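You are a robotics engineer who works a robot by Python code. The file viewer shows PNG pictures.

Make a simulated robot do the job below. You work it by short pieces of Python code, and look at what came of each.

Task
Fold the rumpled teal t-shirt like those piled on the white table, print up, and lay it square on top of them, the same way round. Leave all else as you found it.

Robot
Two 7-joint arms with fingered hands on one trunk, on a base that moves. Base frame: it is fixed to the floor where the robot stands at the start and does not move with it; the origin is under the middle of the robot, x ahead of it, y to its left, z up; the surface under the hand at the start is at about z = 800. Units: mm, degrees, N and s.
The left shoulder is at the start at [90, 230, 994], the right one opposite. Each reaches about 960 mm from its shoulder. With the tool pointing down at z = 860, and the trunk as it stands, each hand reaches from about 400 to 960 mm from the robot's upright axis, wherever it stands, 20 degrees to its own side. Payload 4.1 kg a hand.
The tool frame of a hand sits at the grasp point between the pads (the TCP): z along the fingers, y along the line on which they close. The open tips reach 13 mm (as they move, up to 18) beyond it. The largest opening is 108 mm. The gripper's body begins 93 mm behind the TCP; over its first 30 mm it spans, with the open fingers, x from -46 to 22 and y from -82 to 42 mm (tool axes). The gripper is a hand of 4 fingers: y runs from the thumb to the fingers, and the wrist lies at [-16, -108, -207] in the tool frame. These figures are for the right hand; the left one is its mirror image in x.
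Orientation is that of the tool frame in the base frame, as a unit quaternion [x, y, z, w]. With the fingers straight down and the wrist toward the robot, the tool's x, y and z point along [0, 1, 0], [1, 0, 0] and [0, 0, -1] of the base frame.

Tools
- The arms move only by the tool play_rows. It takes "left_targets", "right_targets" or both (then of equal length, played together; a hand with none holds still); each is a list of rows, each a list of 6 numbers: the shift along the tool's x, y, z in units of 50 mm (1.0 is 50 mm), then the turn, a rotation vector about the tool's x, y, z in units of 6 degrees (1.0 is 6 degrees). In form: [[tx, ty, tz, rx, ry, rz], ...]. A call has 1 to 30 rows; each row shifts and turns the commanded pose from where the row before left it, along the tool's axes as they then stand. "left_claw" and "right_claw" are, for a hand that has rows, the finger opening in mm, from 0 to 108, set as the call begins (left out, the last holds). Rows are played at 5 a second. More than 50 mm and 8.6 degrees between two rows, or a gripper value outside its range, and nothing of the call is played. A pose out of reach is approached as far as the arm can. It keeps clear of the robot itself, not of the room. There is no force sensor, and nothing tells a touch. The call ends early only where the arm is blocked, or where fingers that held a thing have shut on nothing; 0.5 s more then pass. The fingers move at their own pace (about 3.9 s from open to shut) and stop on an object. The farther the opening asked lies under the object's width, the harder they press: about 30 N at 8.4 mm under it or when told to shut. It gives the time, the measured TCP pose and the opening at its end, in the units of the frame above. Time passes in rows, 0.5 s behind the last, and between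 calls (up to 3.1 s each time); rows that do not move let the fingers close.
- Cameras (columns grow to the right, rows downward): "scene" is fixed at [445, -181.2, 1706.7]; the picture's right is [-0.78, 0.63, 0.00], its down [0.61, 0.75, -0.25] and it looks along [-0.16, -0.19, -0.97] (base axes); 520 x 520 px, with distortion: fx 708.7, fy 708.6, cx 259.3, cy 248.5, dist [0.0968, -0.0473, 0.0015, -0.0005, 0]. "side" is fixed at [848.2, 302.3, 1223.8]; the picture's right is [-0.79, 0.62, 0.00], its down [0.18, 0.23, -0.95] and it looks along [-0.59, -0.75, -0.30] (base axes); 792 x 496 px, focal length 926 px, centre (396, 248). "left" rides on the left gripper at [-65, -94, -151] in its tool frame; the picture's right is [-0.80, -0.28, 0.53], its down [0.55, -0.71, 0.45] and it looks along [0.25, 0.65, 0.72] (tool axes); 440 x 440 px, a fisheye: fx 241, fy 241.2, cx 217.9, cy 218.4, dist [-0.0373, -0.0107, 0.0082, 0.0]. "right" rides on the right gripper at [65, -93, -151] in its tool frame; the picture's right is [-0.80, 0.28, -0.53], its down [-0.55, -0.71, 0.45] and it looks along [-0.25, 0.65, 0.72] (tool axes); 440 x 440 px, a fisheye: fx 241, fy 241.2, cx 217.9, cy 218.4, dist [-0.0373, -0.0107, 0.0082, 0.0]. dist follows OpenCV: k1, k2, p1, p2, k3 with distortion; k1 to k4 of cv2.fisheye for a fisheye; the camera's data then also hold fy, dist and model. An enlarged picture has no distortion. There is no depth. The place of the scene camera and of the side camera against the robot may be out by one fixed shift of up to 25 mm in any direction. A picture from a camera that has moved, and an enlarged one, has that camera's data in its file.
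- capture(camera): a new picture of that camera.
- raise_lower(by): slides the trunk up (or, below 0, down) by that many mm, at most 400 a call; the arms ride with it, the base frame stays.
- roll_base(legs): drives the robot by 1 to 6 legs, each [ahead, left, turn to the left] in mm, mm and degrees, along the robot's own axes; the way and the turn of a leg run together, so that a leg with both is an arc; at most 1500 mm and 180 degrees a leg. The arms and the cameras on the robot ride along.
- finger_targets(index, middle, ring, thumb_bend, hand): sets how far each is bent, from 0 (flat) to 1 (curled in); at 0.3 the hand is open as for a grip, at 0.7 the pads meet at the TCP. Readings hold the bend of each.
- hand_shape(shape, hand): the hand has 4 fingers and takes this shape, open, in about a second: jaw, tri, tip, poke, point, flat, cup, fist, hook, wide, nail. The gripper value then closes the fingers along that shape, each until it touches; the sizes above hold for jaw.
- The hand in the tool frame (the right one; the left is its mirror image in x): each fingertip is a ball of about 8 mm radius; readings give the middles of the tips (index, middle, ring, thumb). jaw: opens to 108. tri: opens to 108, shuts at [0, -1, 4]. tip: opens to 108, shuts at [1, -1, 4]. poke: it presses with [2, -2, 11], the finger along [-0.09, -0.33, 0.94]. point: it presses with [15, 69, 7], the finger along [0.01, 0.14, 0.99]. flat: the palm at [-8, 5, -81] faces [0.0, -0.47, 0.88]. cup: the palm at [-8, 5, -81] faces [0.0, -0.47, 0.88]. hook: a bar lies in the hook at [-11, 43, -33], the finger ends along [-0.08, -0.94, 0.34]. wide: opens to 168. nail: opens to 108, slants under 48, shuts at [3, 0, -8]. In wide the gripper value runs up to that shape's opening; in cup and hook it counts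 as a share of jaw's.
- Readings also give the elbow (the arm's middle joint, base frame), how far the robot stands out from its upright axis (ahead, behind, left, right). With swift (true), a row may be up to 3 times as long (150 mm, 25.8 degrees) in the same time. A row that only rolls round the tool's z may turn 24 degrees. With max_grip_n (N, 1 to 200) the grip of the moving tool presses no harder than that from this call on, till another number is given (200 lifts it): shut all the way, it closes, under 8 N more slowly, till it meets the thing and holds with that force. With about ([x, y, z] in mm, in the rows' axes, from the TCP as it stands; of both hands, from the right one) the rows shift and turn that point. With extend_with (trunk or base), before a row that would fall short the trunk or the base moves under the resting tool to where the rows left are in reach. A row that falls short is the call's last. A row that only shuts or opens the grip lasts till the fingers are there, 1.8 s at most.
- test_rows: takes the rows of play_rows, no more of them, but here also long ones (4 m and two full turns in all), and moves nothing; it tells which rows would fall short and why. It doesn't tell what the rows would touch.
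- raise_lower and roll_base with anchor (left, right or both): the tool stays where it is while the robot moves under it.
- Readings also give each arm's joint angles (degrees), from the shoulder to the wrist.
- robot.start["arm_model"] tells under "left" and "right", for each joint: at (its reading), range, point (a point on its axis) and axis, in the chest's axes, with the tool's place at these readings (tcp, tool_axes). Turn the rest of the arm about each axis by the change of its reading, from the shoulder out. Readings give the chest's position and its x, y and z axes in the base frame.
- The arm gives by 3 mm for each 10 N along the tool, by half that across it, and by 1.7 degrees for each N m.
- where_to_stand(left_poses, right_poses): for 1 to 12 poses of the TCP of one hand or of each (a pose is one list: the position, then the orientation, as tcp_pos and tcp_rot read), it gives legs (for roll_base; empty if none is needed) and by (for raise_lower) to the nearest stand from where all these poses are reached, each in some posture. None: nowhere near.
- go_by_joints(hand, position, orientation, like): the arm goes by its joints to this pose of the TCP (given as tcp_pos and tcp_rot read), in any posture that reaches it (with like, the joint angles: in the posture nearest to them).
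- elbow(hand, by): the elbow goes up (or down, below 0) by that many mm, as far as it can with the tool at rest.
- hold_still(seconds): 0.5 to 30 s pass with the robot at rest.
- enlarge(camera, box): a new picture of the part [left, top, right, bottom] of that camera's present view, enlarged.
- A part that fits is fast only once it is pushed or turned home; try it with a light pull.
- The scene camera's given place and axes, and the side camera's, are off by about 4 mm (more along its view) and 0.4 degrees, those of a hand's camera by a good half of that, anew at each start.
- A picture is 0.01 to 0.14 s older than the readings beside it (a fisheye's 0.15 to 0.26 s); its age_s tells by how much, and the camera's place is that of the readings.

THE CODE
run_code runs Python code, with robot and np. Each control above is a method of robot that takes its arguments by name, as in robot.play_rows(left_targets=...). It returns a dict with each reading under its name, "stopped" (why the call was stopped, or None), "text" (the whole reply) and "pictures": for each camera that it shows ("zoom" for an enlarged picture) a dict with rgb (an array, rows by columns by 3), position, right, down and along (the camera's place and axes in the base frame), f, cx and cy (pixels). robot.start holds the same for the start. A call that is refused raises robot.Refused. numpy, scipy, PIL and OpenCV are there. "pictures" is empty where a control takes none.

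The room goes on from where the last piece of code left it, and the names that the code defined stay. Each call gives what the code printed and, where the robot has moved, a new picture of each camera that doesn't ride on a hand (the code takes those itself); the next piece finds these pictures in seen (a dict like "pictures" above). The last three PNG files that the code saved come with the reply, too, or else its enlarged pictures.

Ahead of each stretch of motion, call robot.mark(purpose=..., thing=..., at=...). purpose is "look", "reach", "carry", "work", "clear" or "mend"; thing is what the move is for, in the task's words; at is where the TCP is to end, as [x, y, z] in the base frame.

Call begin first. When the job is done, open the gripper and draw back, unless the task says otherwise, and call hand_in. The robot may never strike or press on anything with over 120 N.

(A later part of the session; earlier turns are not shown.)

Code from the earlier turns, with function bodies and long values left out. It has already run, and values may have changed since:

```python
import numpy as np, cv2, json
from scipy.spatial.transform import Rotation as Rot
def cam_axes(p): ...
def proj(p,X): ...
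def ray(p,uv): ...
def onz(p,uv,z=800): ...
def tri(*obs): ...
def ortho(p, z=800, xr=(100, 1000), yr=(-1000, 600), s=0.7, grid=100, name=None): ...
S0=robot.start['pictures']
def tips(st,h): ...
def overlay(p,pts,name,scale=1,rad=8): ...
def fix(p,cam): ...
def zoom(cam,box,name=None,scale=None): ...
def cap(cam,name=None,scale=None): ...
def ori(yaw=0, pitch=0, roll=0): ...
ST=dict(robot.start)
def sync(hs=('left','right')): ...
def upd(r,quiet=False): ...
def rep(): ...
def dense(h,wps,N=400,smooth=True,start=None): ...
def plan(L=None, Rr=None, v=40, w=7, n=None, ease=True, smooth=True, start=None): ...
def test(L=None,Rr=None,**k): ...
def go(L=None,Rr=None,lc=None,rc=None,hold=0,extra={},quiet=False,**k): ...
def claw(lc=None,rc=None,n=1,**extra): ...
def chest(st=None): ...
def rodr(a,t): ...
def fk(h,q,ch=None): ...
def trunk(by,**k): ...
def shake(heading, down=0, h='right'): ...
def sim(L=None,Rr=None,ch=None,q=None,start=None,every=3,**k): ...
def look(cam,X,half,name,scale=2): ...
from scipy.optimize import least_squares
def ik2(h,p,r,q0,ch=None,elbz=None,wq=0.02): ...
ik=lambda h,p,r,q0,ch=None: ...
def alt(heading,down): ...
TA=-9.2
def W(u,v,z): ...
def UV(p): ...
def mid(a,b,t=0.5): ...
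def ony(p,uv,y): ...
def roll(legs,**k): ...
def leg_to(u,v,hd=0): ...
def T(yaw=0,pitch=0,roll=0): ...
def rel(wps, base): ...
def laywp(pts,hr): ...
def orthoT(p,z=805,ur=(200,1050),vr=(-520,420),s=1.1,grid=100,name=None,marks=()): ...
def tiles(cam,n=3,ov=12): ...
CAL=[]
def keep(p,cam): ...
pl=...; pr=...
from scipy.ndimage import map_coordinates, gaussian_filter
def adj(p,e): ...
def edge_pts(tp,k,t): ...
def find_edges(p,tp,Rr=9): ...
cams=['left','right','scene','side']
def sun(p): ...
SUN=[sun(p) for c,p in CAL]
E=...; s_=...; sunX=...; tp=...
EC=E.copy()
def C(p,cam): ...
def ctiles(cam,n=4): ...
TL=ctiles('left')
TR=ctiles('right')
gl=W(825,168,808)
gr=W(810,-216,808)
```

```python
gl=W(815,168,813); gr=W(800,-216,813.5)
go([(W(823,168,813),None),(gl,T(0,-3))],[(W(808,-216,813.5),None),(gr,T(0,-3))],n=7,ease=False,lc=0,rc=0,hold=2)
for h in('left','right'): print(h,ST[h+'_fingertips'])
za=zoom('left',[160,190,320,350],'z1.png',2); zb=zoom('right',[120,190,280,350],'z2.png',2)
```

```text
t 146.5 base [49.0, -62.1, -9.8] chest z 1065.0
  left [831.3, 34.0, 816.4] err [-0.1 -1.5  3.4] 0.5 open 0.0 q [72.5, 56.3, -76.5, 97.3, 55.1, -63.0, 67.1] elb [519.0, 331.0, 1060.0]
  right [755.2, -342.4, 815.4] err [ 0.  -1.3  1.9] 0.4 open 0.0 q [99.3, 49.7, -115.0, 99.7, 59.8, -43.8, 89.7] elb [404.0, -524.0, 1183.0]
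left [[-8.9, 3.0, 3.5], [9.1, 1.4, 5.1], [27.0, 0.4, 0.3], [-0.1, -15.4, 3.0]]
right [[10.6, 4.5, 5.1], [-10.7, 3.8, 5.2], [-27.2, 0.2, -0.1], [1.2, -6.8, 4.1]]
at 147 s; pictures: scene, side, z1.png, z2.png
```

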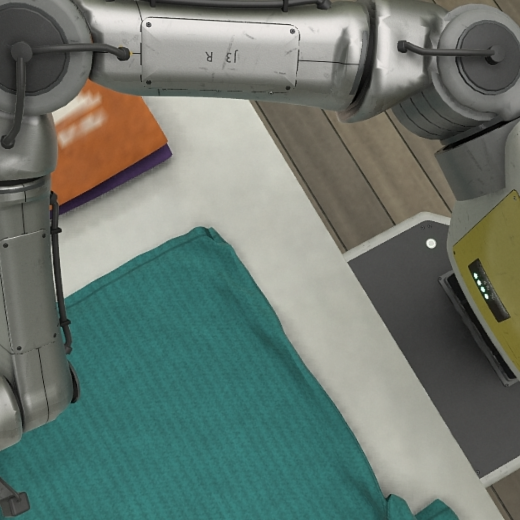

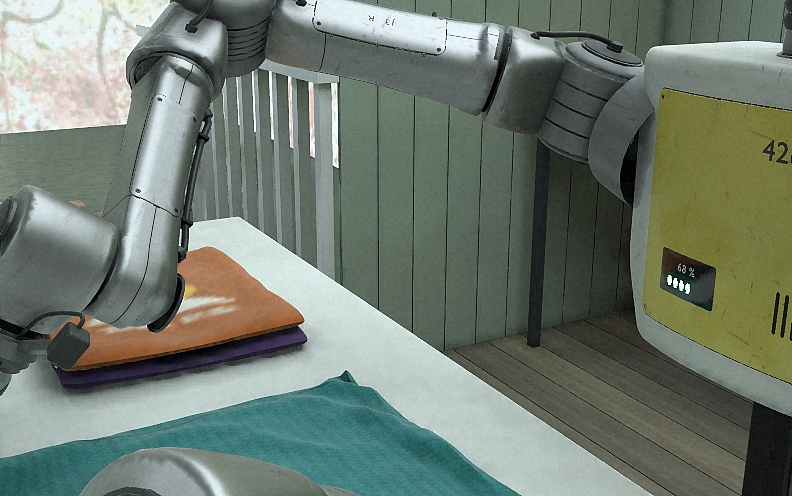

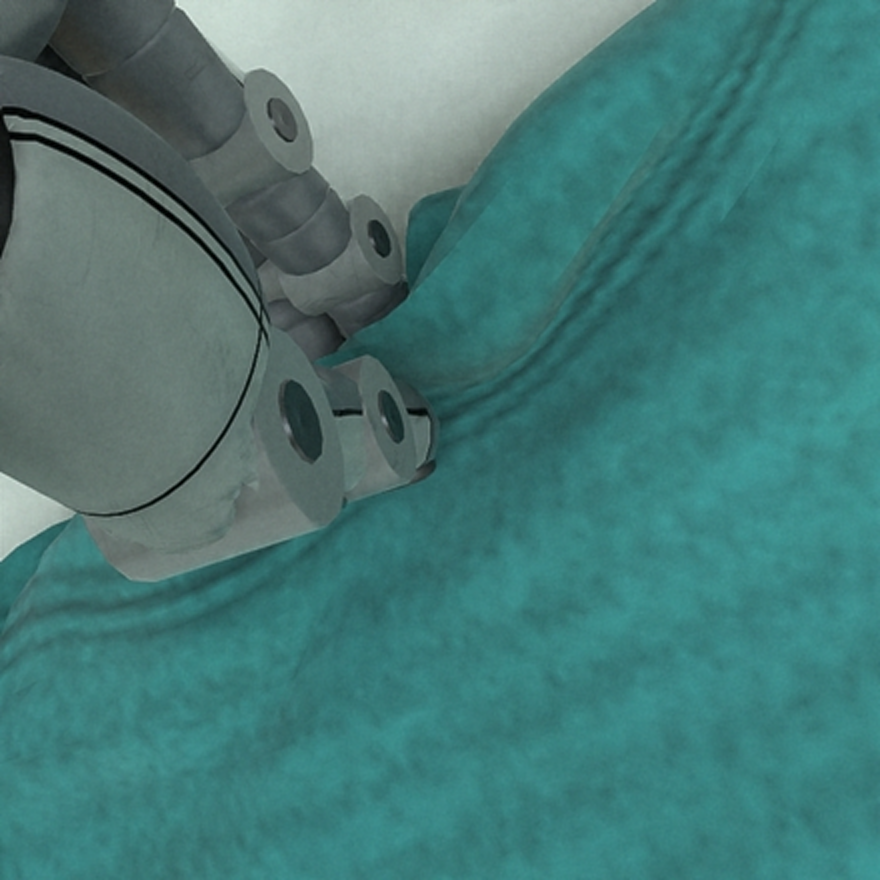

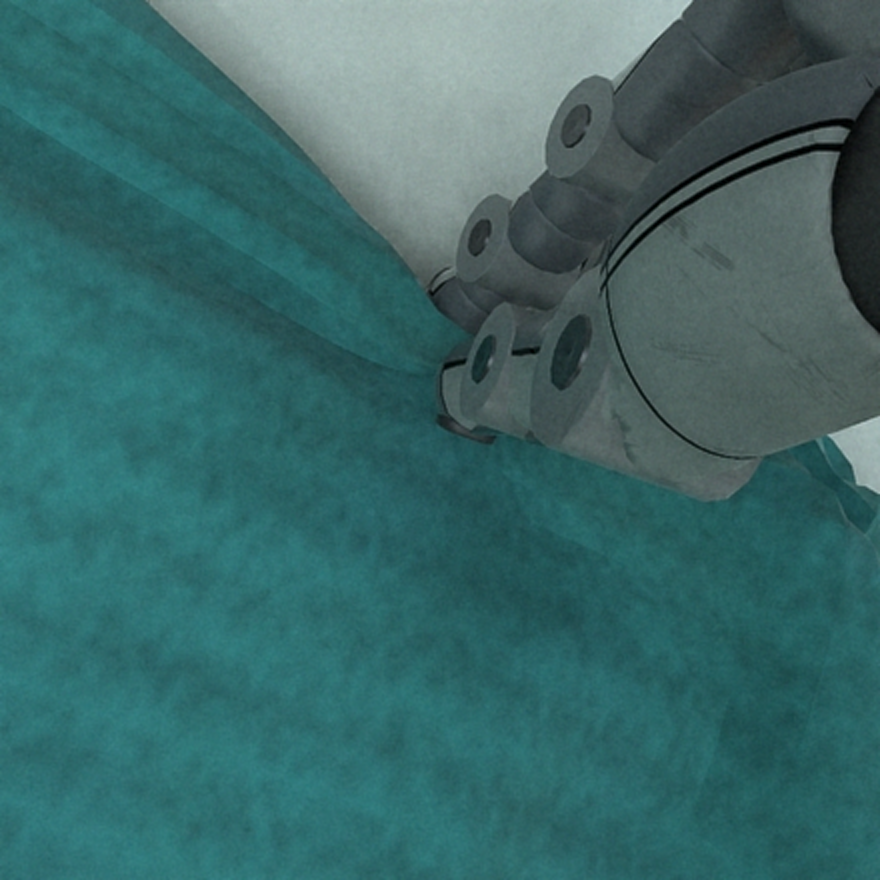

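```python
robot.mark(purpose='work',thing='far side of the teal t-shirt, folded in',at=[float(x) for x in W(685,168,825)])
go([(W(785,168,865),T(0,4)),(W(705,168,915),T(0,18))],[(W(772,-216,865),T(0,4)),(W(700,-216,908),T(0,18))],v=20,w=4)
for h in('left','right'): print(h,ST[h+'_fingertips'])
pl=cap('left','left.png',2); pr=cap('right','right.png',2)
```

```text
t 149.4 base [49.0, -62.0, -9.8] chest z 1063.8
  left [723.0, 51.1, 914.8] err [ 0.2 -2.  -0.2] 0.4 open 0.0 q [67.8, 72.6, -73.4, 132.5, 27.6, -72.6, 89.7] elb [456.0, 419.0, 1086.0]
  right [657.1, -327.8, 906.8] err [ 0.6 -2.7 -1.2] 0.3 open 0.0 q [100.7, 64.9, -113.0, 131.3, 24.7, -65.1, 114.5] elb [331.9, -591.0, 1205.0]
left [[-9.0, 2.4, 4.8], [7.2, 3.1, 6.3], [27.0, 0.4, 0.3], [-0.1, -14.3, 3.7]]
right [[10.5, 3.1, 4.8], [-9.4, 3.2, 5.2], [-27.2, 0.2, -0.1], [1.2, -6.8, 4.1]]
at 150 s; pictures: scene, side, left.png, right.png
```

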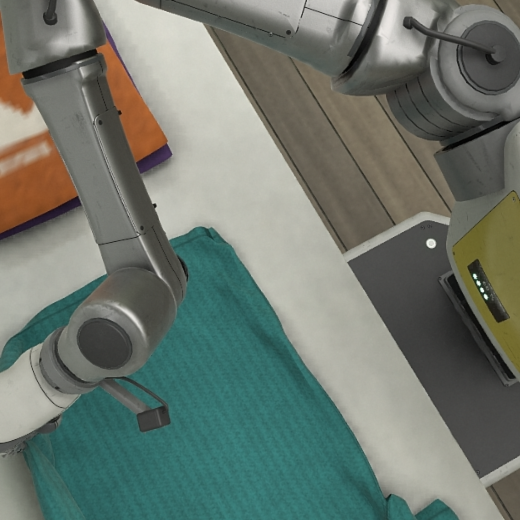

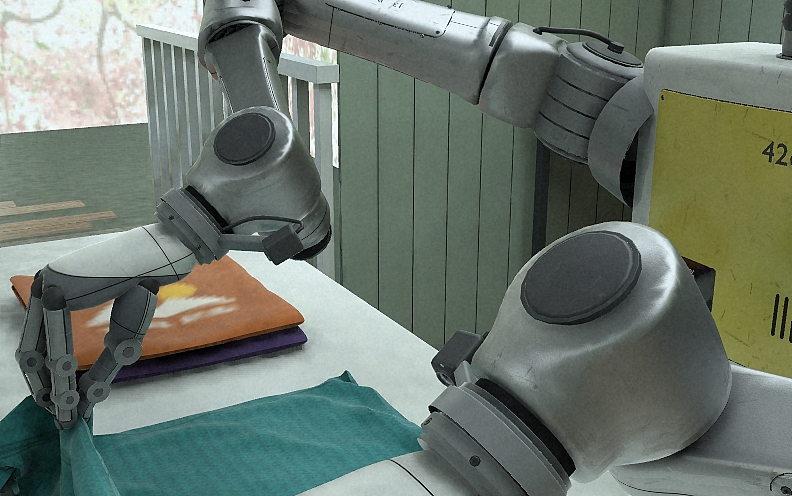

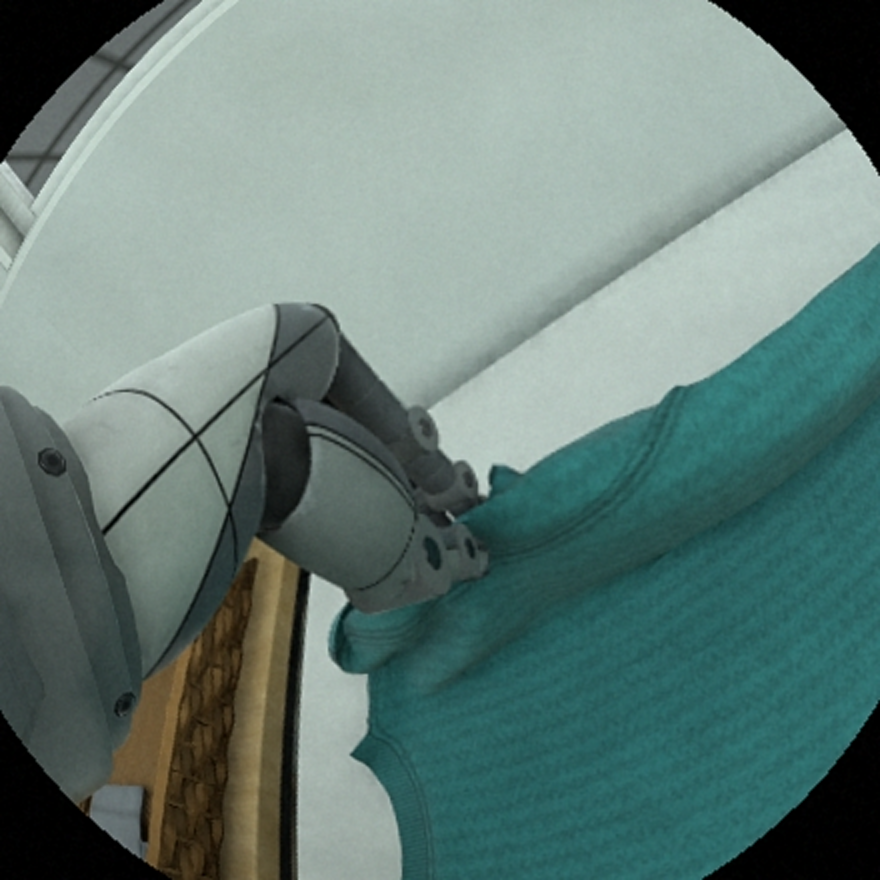

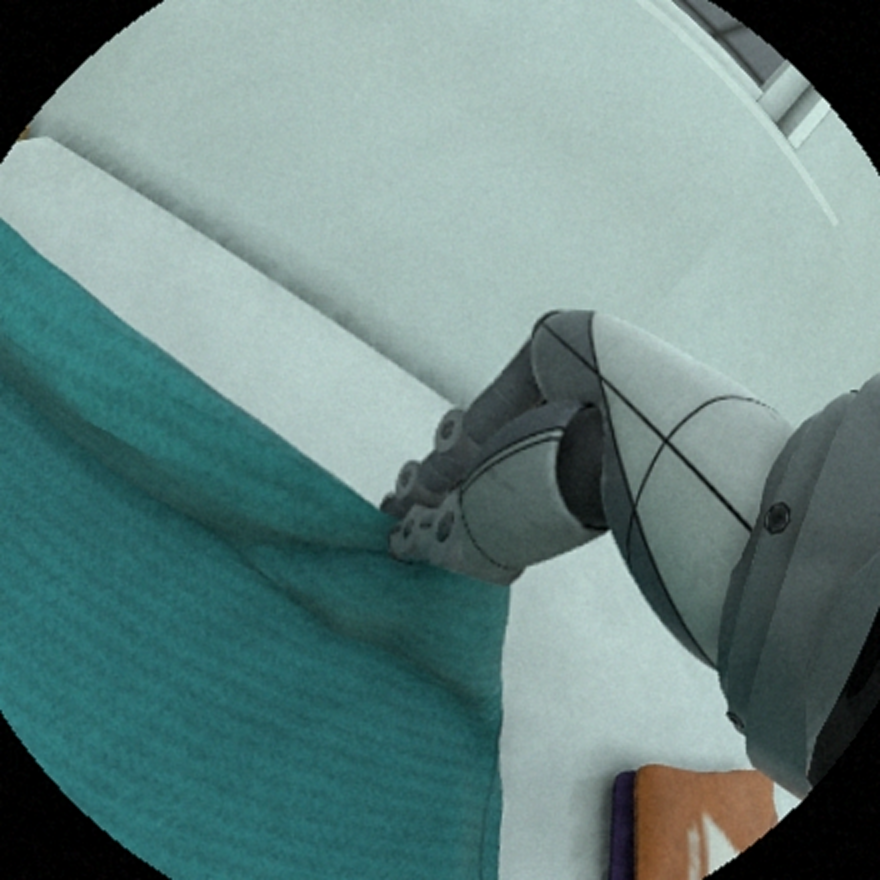

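```python
za=zoom('side',[0,360,220,496],'z1.png'); zb=zoom('scene',[0,330,190,520],'z2.png',1.5)
```

```text
at 150 s; pictures: z1.png, z2.png
```

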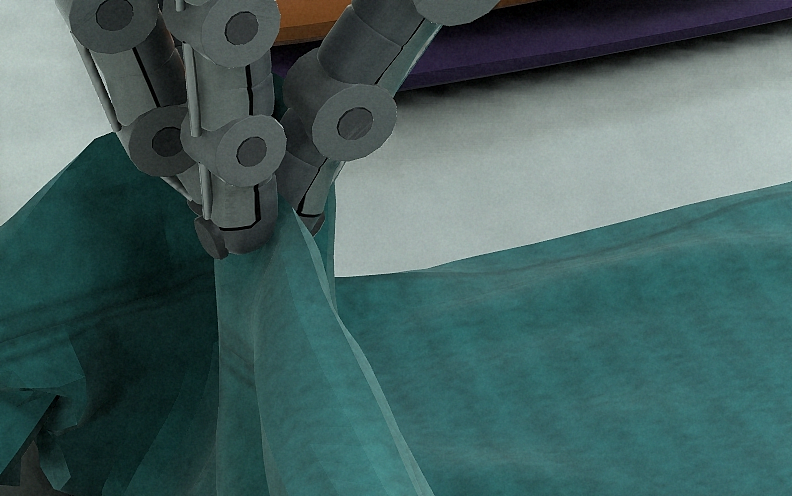

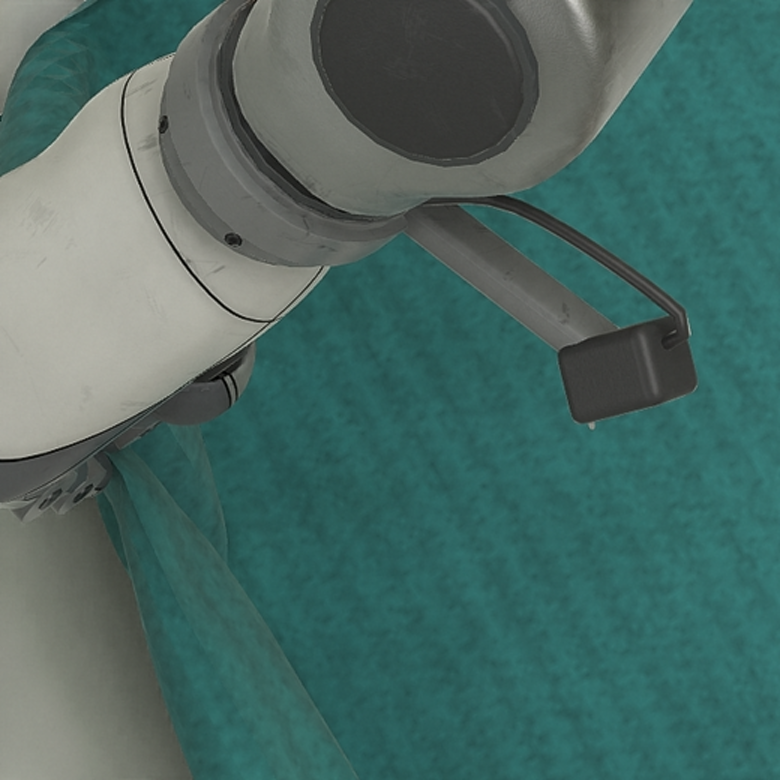

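```python
a_=[(W(670,171,880),T(0,26)),(W(672,173,845),T(0,30)),(W(684,173,826),T(0,30))]
b_=[(W(672,-220,875),T(0,26)),(W(680,-223,843),T(0,30)),(W(694,-223,825),T(0,30))]
r=test(a_,b_,v=16,w=4)
if 'every row' in r['text']:
    go(a_,b_,v=16,w=4)
    pl=cap('left','left.png',2); pr=cap('right','right.png',2)
```

```text
9 rows: every row is in reach
left fingertips at the last pose, as now bent (base frame): [[706.0, 50.0, 824.0], [710.0, 67.0, 822.0], [708.0, 86.0, 827.0], [693.0, 61.0, 817.0]]
right fingertips at the last pose, as now bent (base frame): [[656.0, -324.0, 821.0], [653.0, -343.0, 821.0], [645.0, -359.0, 824.0], [646.0, -331.0, 817.0]]
t 152.6 base [49.0, -62.0, -9.8] chest z 1064.1
  left [702.0, 59.5, 827.2] err [-0.9 -1.9  1.2] 0.2 open 0.0 q [50.7, 69.1, -78.6, 130.8, -7.9, -71.6, 100.9] elb [433.0, 432.0, 1002.0]
  right [648.9, -333.2, 825.4] err [-0.5 -2.1  0.4] 0.2 open 0.0 q [85.9, 59.7, -117.7, 128.1, -4.3, -76.0, 126.4] elb [355.0, -595.0, 1120.0]
at 153 s; pictures: scene, side, left.png, right.png
```

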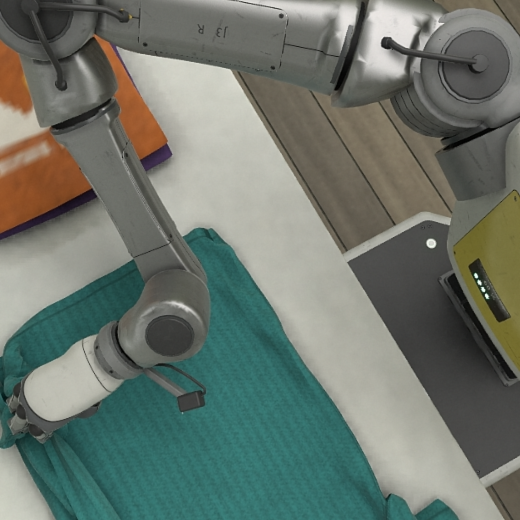

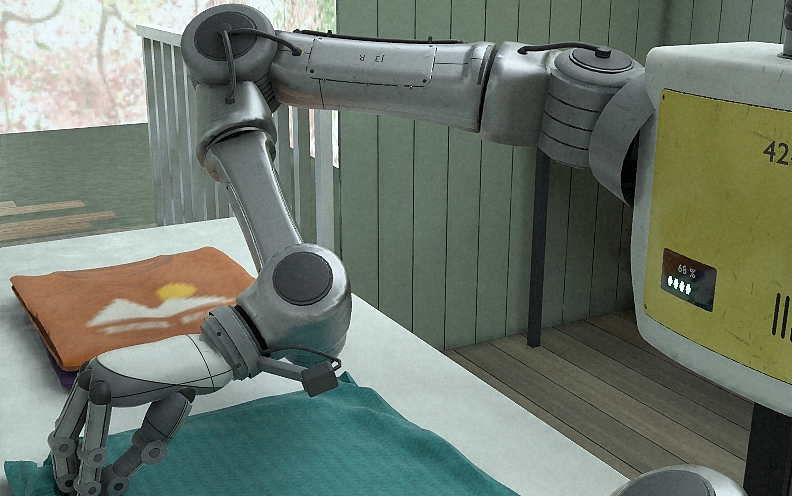

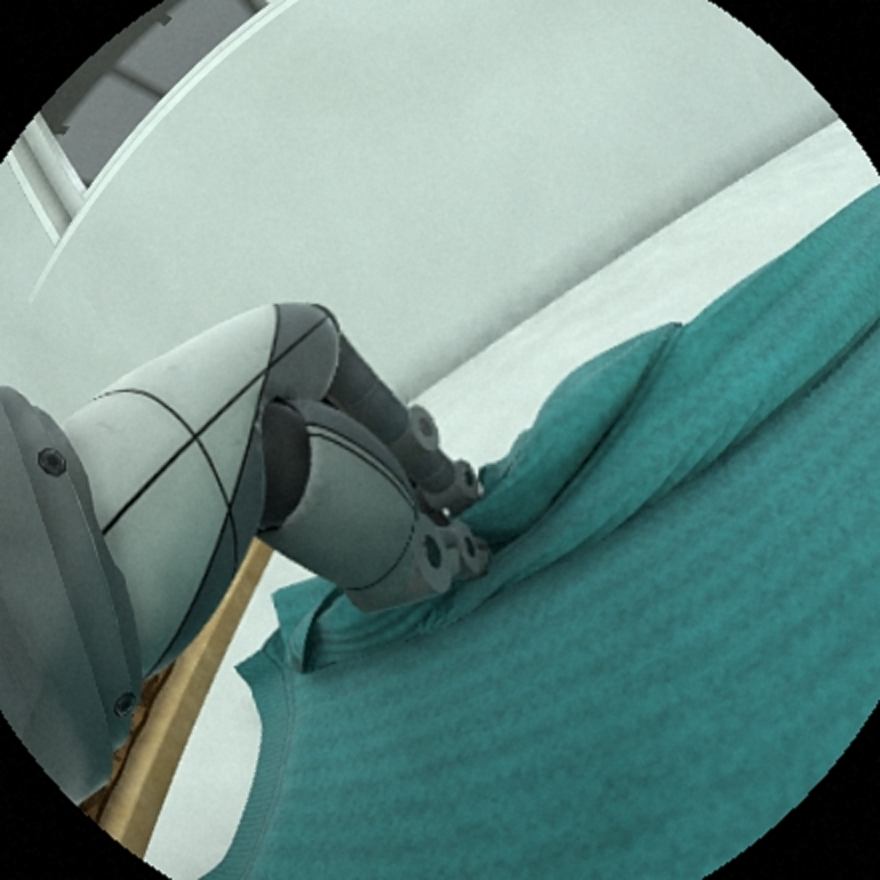

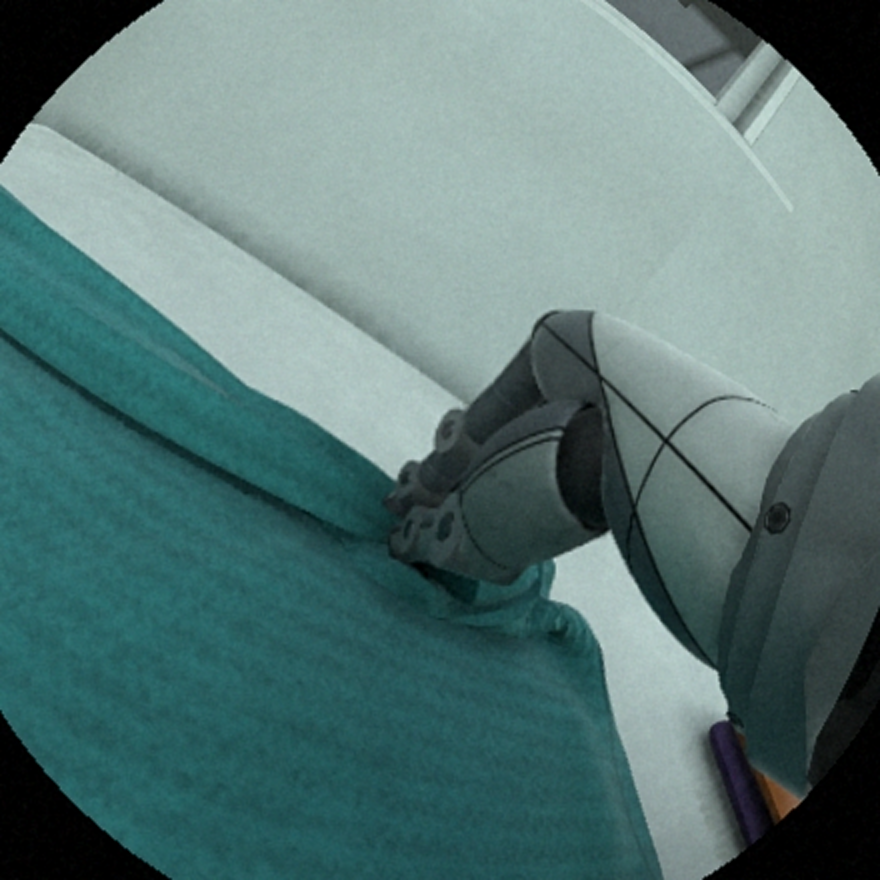

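```python
robot.mark(purpose='mend',thing='far sleeve and hem corner of the teal t-shirt',at=[float(x) for x in W(775,200,930)])
claw(lc=32,rc=32,n=5)
a_=[(W(690,175,865),T(0,24)),(W(775,215,940),T(0,0))]
b_=[(W(700,-228,865),T(0,24)),(W(775,-365,940),T(0,0))]
go(a_,b_,v=25,w=6,lc=45,rc=45)
TL=ctiles('left'); TR=ctiles('right')
orthoT(TL,z=812,ur=(560,880),vr=(-80,360),s=2.2,grid=50,name='o1.png'); orthoT(TR,z=812,ur=(560,880),vr=(-440,0),s=2.2,grid=50,name='o2.png')
pl=cap('left',None,2); pr=cap('right',None,2); keep(pl,'left'); keep(pr,'right')
```

```text
t 154.8 base [49.0, -62.0, -9.8] chest z 1064.0
  left [702.5, 59.4, 828.5] err [-0.4 -2.   2.5] 0.2 open 31.0 q [50.9, 69.2, -78.5, 130.9, -7.6, -71.6, 100.7] elb [433.0, 432.0, 1003.0]
  right [649.2, -333.4, 824.4] err [-0.2 -2.3 -0.6] 0.2 open 22.3 q [85.8, 59.7, -117.7, 128.1, -4.4, -76.0, 126.4] elb [355.0, -595.0, 1119.0]
t 157.7 base [49.0, -62.0, -9.8] chest z 1063.4
  left [799.7, 86.0, 940.5] err [ 0.3 -2.3  0.5] 0.3 open 45.2 q [79.9, 70.2, -72.9, 109.9, 63.4, -67.4, 64.8] elb [477.0, 389.0, 1132.0]
  right [706.7, -486.3, 939.2] err [ 0.  -2.1 -0.8] 0.5 open 44.5 q [113.4, 71.0, -122.1, 107.9, 71.8, -39.4, 70.0] elb [286.0, -598.0, 1259.0]
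at 158 s; pictures: scene, side, o1.png, o2.png
```

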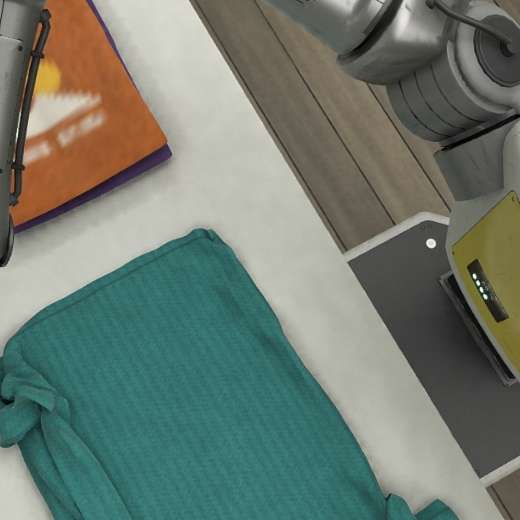

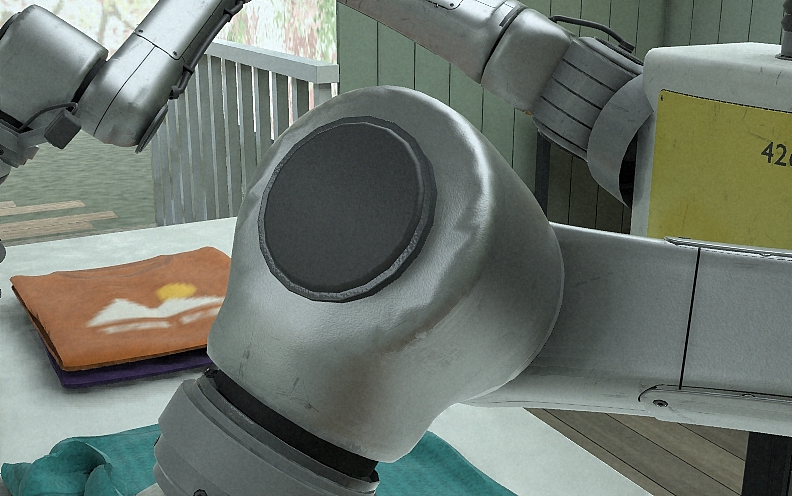

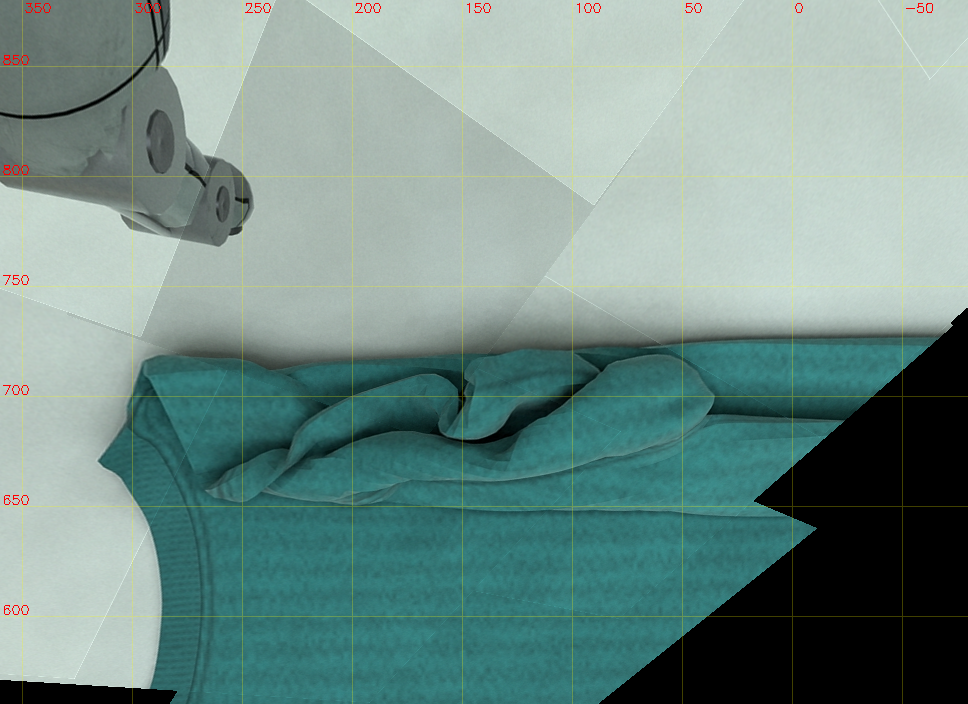

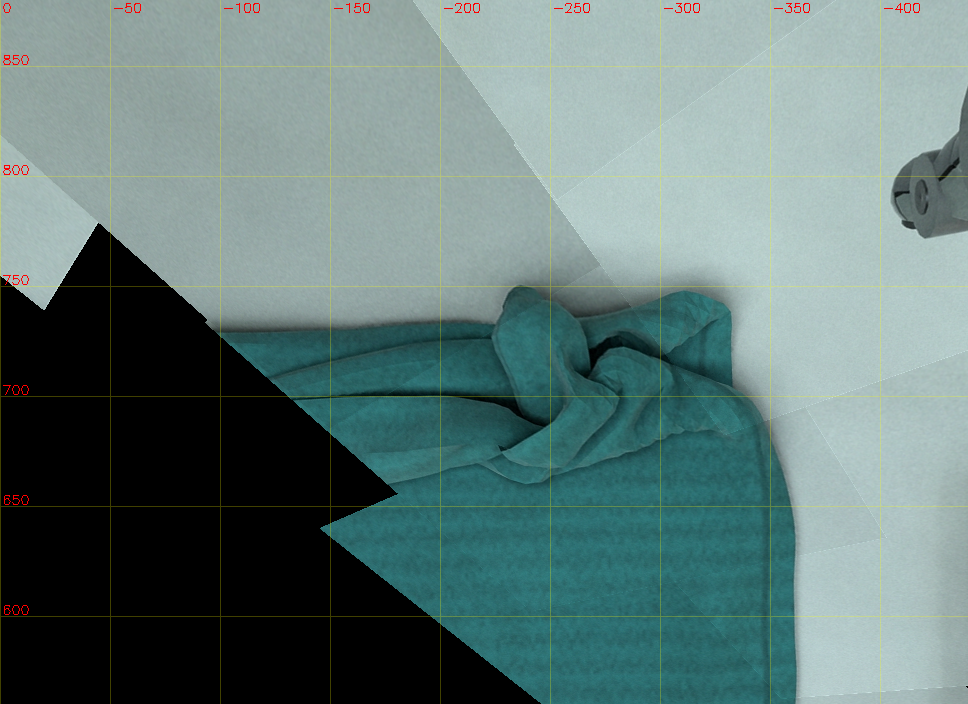

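```python
def cz(cam,box,name=None,scale=2): return C(zoom(cam,box,name,scale),cam)
def lookuv(cam,u,v,z,half,name,scale=2):
    p=cap(cam); uv=proj(p,W(u,v,z)); H,Wd=p['rgb'].shape[:2]; print(cam,uv)
    uv=np.clip(uv,[half,half],[Wd-half,H-half])
    return cz(cam,[uv[0]-half,uv[1]-half,uv[0]+half,uv[1]+half],name,scale)
za=lookuv('left',695,140,820,55,'z1.png'); zb=lookuv('right',710,-275,820,45,'z2.png'); zc=cz('scene',[0,345,100,465],'z3.png',1.6)
```

```text
left [356.9 320.8]
right [ 69.5 299.4]
at 158 s; pictures: z1.png, z2.png, z3.png
```

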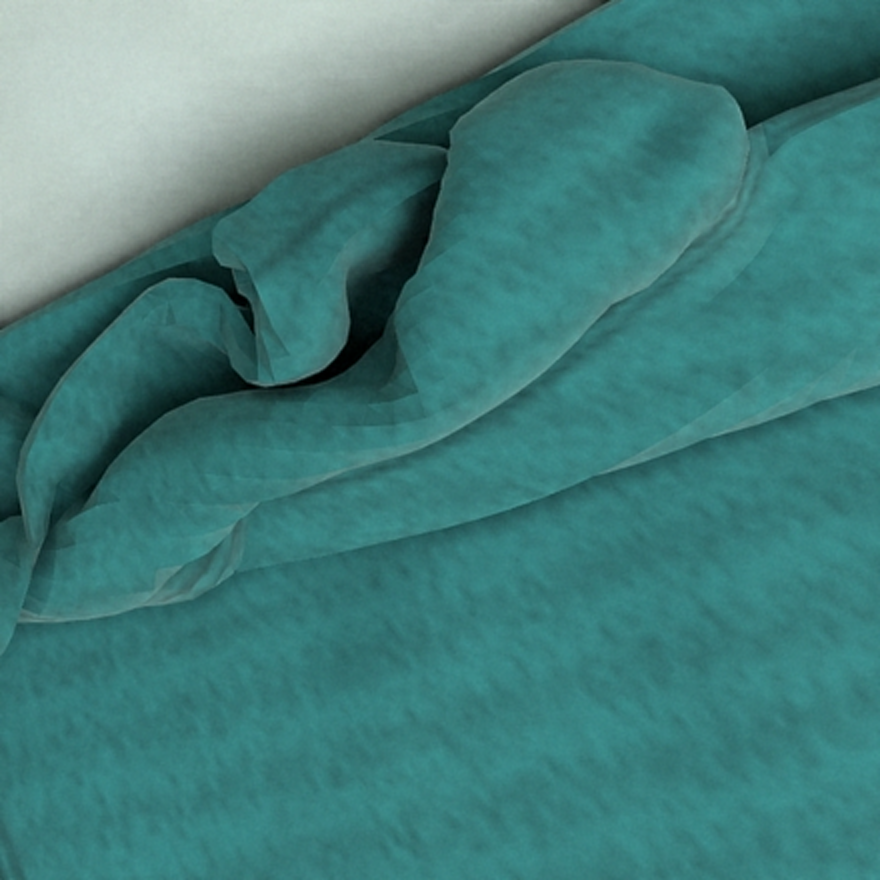

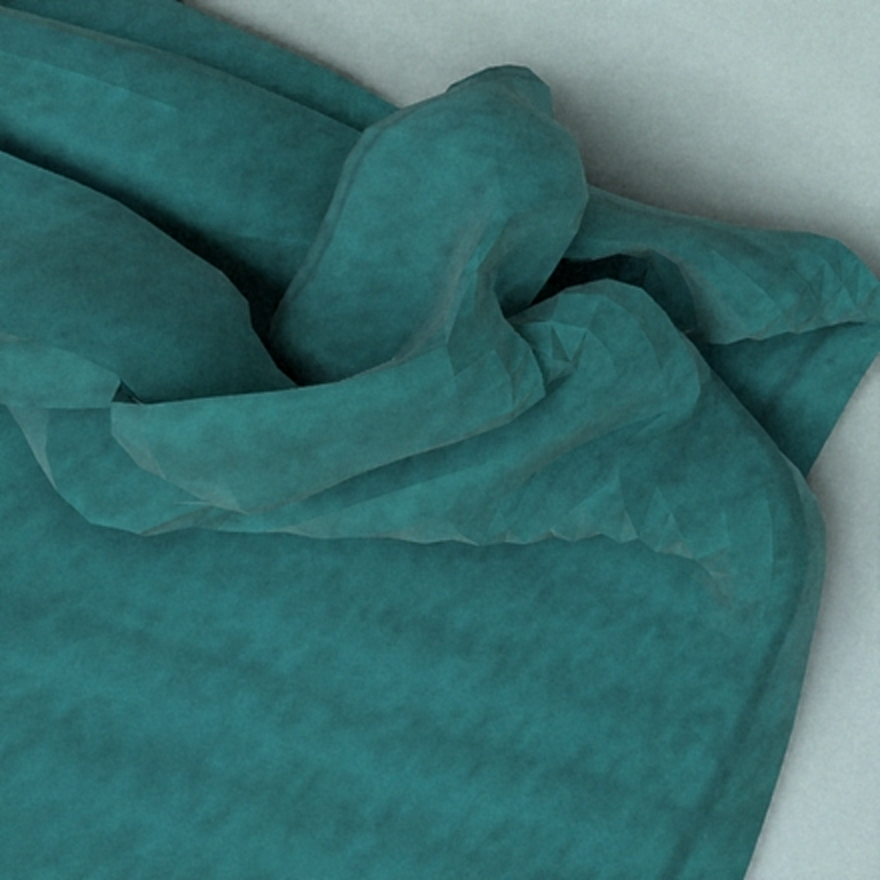

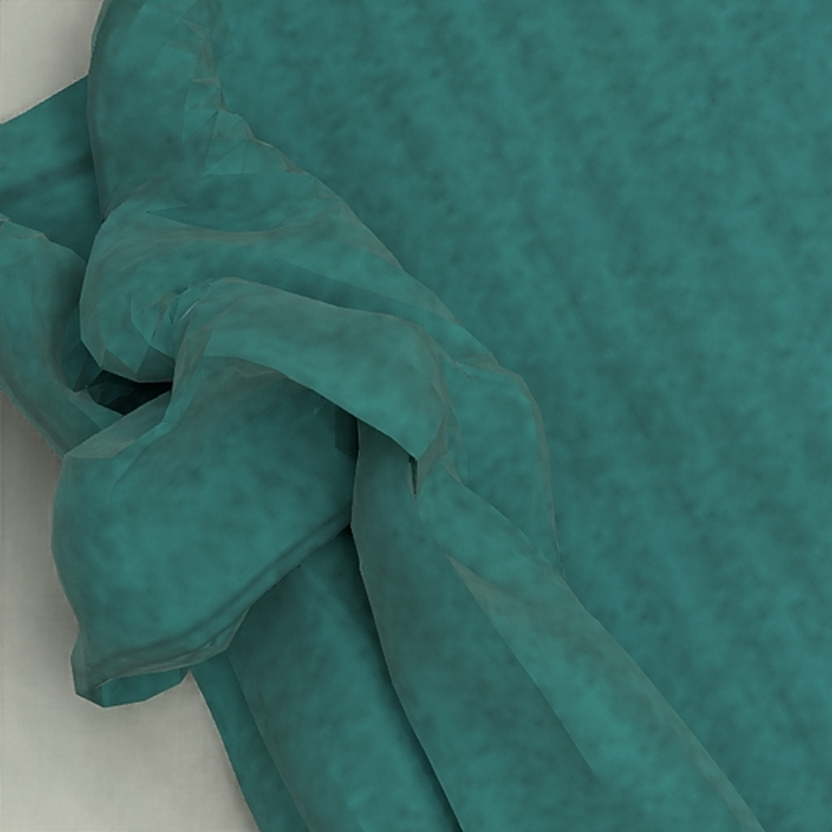

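```python
SUN=SUN+[None]*(len(CAL)-len(SUN))
def calib(zt=800.3,its=2):
    global tp,sunX,EC
    E=EC.copy(); tp[0]=zt
    for it in range(its):
        OBS=[find_edges(adj(p,E[cams.index(c)]),tp,7 if it==0 else 5) for c,p in CAL]; RAYS=[]
        for (c,p),ob,s in zip(CAL,OBS,SUN+[None]*50):
            A=cam_axes(p); RAYS.append((np.array([ray(p,uv)@A.T for k,uv in ob]).reshape(-1,3),np.array([k for k,uv in ob],int),None if s is None else ray(p,s)@A.T))
        def res(x):
            t_=x[:6]; sx=x[6:9]; E=x[9:].reshape(4,6); out=[[(t_[0]-zt)/0.3]]
            for (c,p),(D,K,s) in zip(CAL,RAYS):
                q=adj(p,E[cams.index(c)]); A=cam_axes(q); o=q['position']; Dw=D@A
                for k in range(4):
                    if (K==k).any():
                        P,_=edge_pts(t_,k,np.array([0.,500.])); n=np.cross(P[0]-o,P[1]-o); n/=np.linalg.norm(n)
                        out.append(np.degrees(Dw[K==k]@n)/0.15/np.sqrt(max(1,(K==k).sum()/3)))
                if s is not None:
                    d=sx-o; d/=np.linalg.norm(d); out.append(np.degrees(np.cross(d,s@A))/0.3)
            sg=np.array([[1.5]*3+[.2]*3]*2+[[4]*3+[.4]*3]*2)
            return np.concatenate(out+[(E/sg).ravel()])
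        s_=least_squares(res,np.r_[tp,sunX,E.ravel()],loss='soft_l1'); tp=s_.x[:6]; sunX=s_.x[6:9]; E=s_.x[9:].reshape(4,6)
    print(np.array2string(tp,precision=2),sunX,round(s_.cost,1)); print(np.array2string(E,precision=2)); EC=E
calib()
za=lookuv('left',695,140,820,55,'z1.png'); zb=lookuv('right',710,-275,820,45,None); zc=cz('scene',[0,345,100,465],None,1.6)
for n,u,w in(('tip',(505,68),(100,705)),('seam base',(275,330),(350,525)),('side',(585,200),(62,470)),('ridge',(115,405),(420,462))):
    X,e=tri((zb,u),(zc,w)); print(n,UV(X),np.round(e,1))
zs=cz('side',[0,410,160,496],'z2.png',1.3)
```

```text
[  800.21    -9.17   266.75  1026.96   391.85 -1054.59] [ 394.7 -693.3  842.2] 15.4
[[-4.23 -0.41 -0.68 -0.34 -0.    0.11]
 [ 1.18  1.11 -0.72 -0.23  0.41  0.11]
 [ 1.36  0.44  0.25 -0.14  0.23 -0.33]
 [ 1.55 -1.72  0.04  0.12  0.3  -0.22]]
left [356.9 320.8]
right [ 69.5 299.4]
tip [ 755.4 -226.   793.6] [1.4 1.4]
seam base [ 697.8 -231.9  803.1] [2.1 2.1]
side [ 735.1 -261.7  819.2] [0.4 0.4]
ridge [ 678.  -230.6  830.1] [0.2 0.2]
at 158 s; pictures: z1.png, z2.png
```

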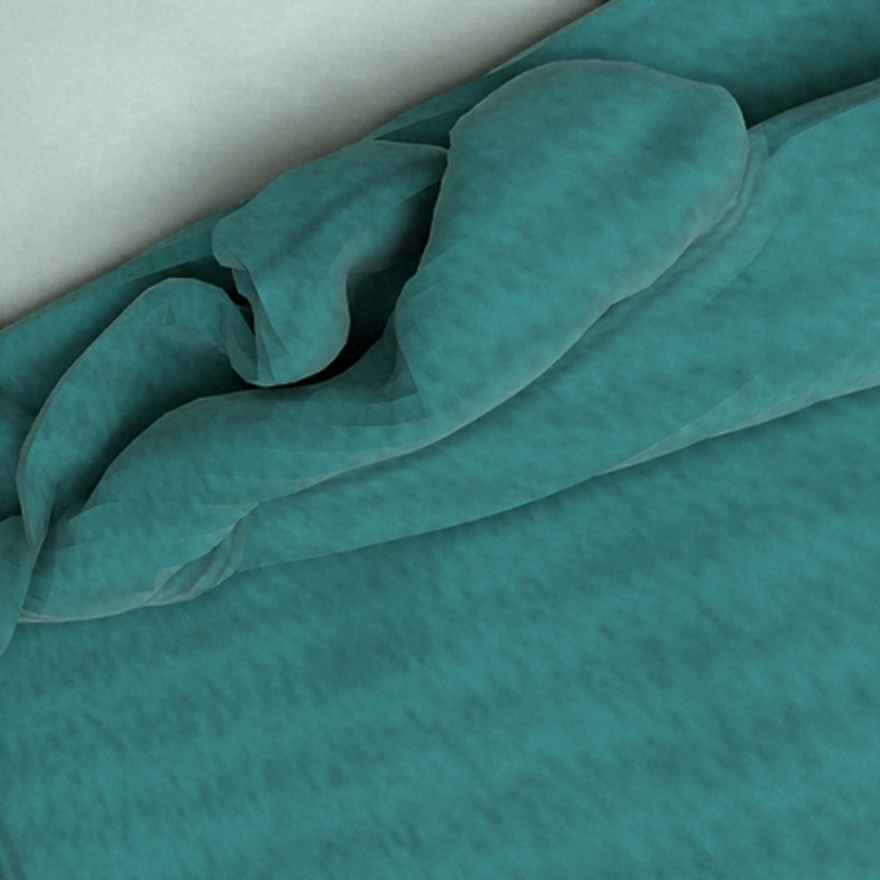

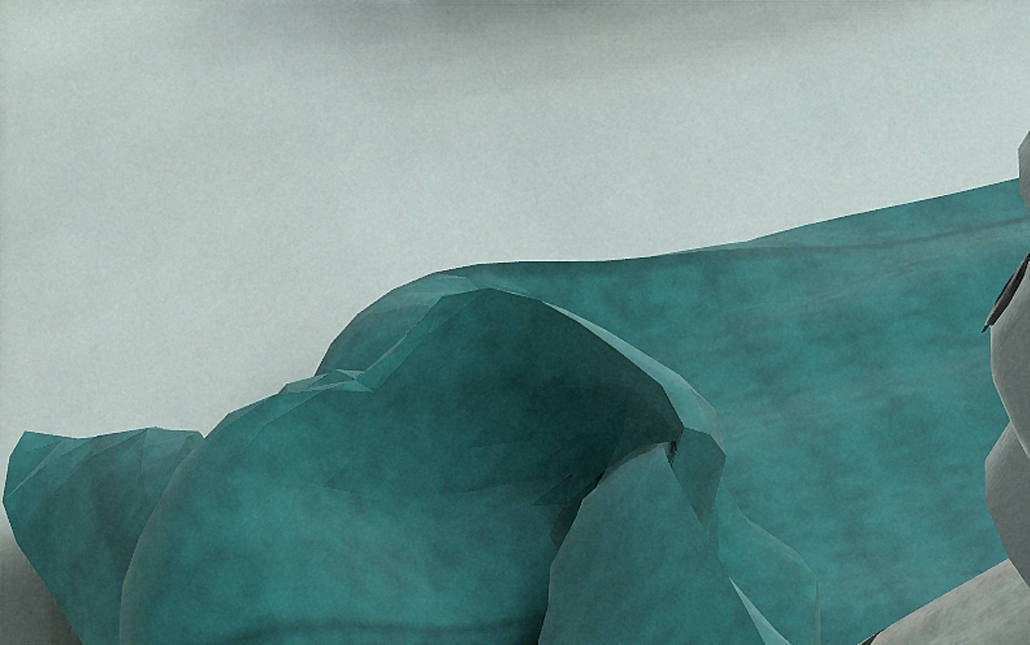

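```python
za0=za; zb0=zb
a_=[(W(712,135,895),T(0,0))]; b_=[(W(748,-250,885),T(75,0))]
robot.mark(purpose='reach',thing='far cuff and hem corner of the teal t-shirt',at=[float(x) for x in W(708,128,826)])
r=test(a_,b_,v=25,w=7)
if 'every row' in r['text']:
    go(a_,b_,v=25,w=7,lc=46,rc=52)
    za=lookuv('left',695,130,820,55,'z1.png'); zb=lookuv('right',735,-245,815,50,'z2.png')
```

```text
13 rows: every row is in reach
left fingertips at the last pose, as now bent (base frame): [[753.0, 3.0, 891.0], [755.0, 21.0, 891.0], [759.0, 40.0, 895.0], [694.0, 25.0, 892.0]]
right fingertips at the last pose, as now bent (base frame): [[703.0, -337.0, 880.0], [720.0, -345.0, 880.0], [736.0, -351.0, 884.0], [689.0, -397.0, 881.0]]
t 160.7 base [49.0, -62.1, -9.8] chest z 1064.1
  left [724.5, 16.5, 895.3] err [ 0.1 -2.9  0.3] 0.3 open 45.2 q [77.5, 65.8, -75.6, 123.5, 53.1, -74.2, 82.1] elb [494.0, 371.0, 1110.0]
  right [698.7, -368.6, 883.6] err [ 0.3 -2.2 -1.4] 0.1 open 50.9 q [92.3, 62.0, -89.4, 91.4, 126.8, -48.8, -40.6] elb [350.0, -588.0, 1171.0]
left [265.5 299.6]
right [168.9 275.7]
at 161 s; pictures: scene, side, z1.png, z2.png
```

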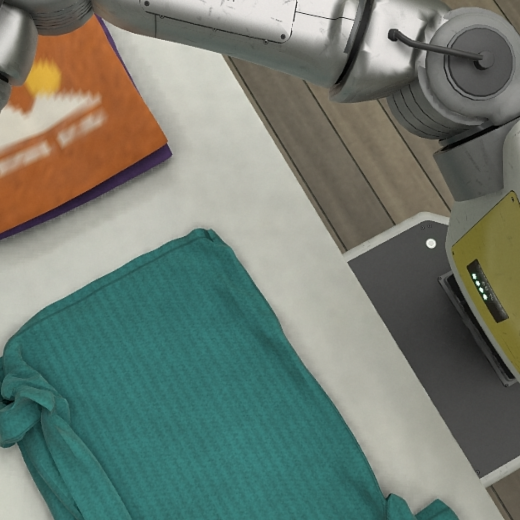

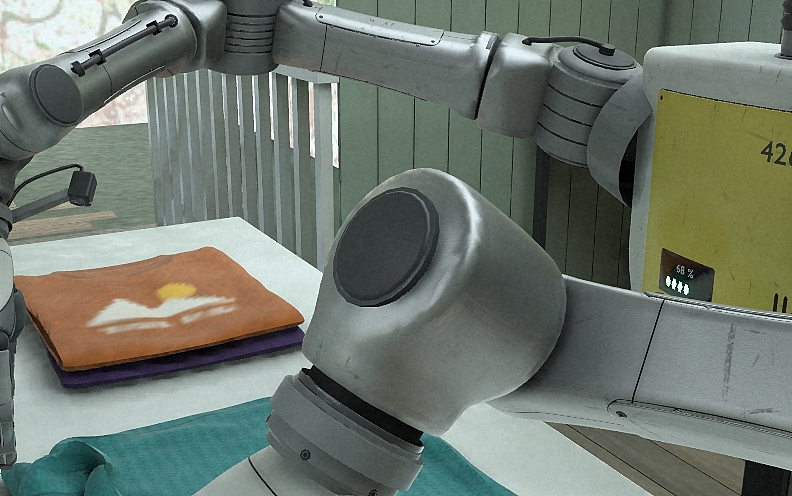

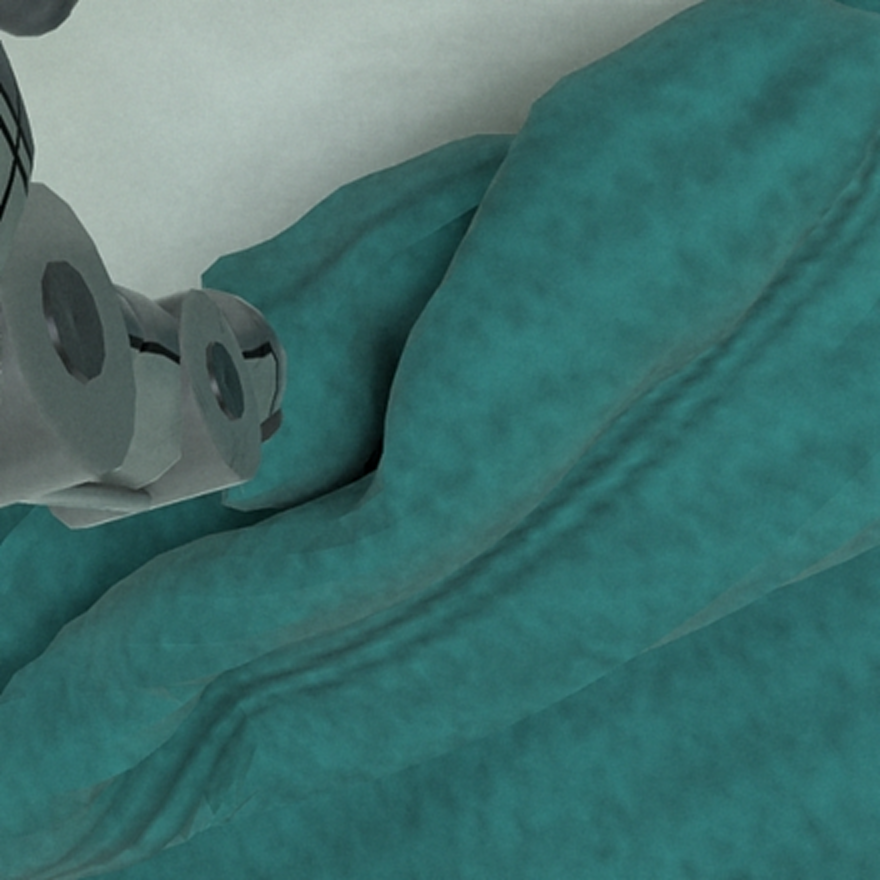

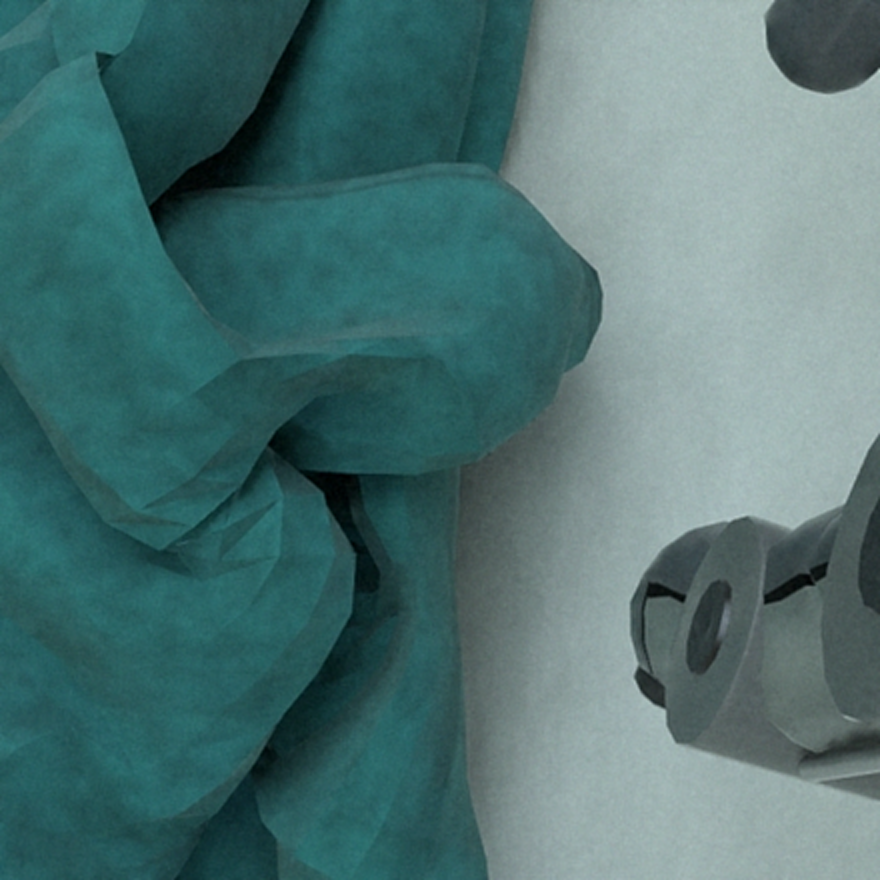

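```python
for n,u,w in(('cuff corner',(213,225),(203,275)),('cuff edge',(365,140),(480,133)),('cuff kink',(275,178),(340,187)),('lobe low',(255,385),(225,505)),('roll kink',(452,135),(533,103)),('seam end',(245,518),(205,688))):
    X,e=tri((za0,u),(za,w)); print(n,UV(X),np.round(e,1))
for n,u,w in(('tip',(510,66),(598,275)),('seam kink',(365,130),(470,163)),('ridge',(115,405),(97,55)),('apex',(493,240),(240,357)),('knot',(545,395),(165,548))):
    X,e=tri((zb0,u),(zb,w)); print(n,UV(X),np.round(e,1))
print([UV(onz(zb,uv,z)).round() for uv,z in(((460,600),808),((505,160),808),((400,472),818),((555,395),812))])
```

```text
cuff corner [714.3 147.7 844. ] [1. 1.]
cuff edge [720.9 103.7 822.1] [0. 0.]
cuff kink [721.2 127.  829. ] [0.6 0.6]
lobe low [683.9 159.9 838.2] [0.1 0.1]
roll kink [711.9  92.  841.4] [0.2 0.2]
seam end [664.4 177.4 829.2] [1.6 1.6]
tip [ 746.1 -234.2  829.3] [2.7 2.7]
seam kink [ 724.6 -226.1  833.5] [2. 2.]
ridge [ 676.9 -237.1  854.2] [1.3 1.3]
apex [ 714.6 -250.   810. ] [8.3 8.3]
knot [ 698.7 -281.2  844.4] [1.4 1.4]
[array([ 741., -270.,  808.]), array([ 735., -210.,  808.]), array([ 727., -260.,  818.]), array([ 747., -243.,  812.])]
at 161 s; pictures: none, as the robot has not moved
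```

```python
go([(W(714,135,860),T(0,0)),(W(714,135,829),T(0,0))],[(W(738,-243,855),T(80,0)),(W(736,-242,825),T(80,0))],v=16,lc=30,rc=46)
za=lookuv('left',714,135,826,55,'z1.png'); zb=lookuv('right',735,-245,822,55,'z2.png')
```

```text
t 162.5 base [49.0, -62.1, -9.8] chest z 1065.0
  left [725.9, 16.0, 828.8] err [-0.5 -3.1 -0.2] 0.3 open 29.9 q [71.3, 63.1, -78.9, 121.5, 44.1, -71.0, 84.7] elb [496.0, 369.0, 1071.0]
  right [688.6, -358.9, 823.8] err [ 0.8 -2.3 -1.2] 0.1 open 43.6 q [87.1, 59.6, -89.7, 91.6, 126.0, -46.3, -46.5] elb [360.0, -587.0, 1140.0]
left [217.8 268. ]
right [212.1 267.2]
at 162 s; pictures: scene, side, z1.png, z2.png
```

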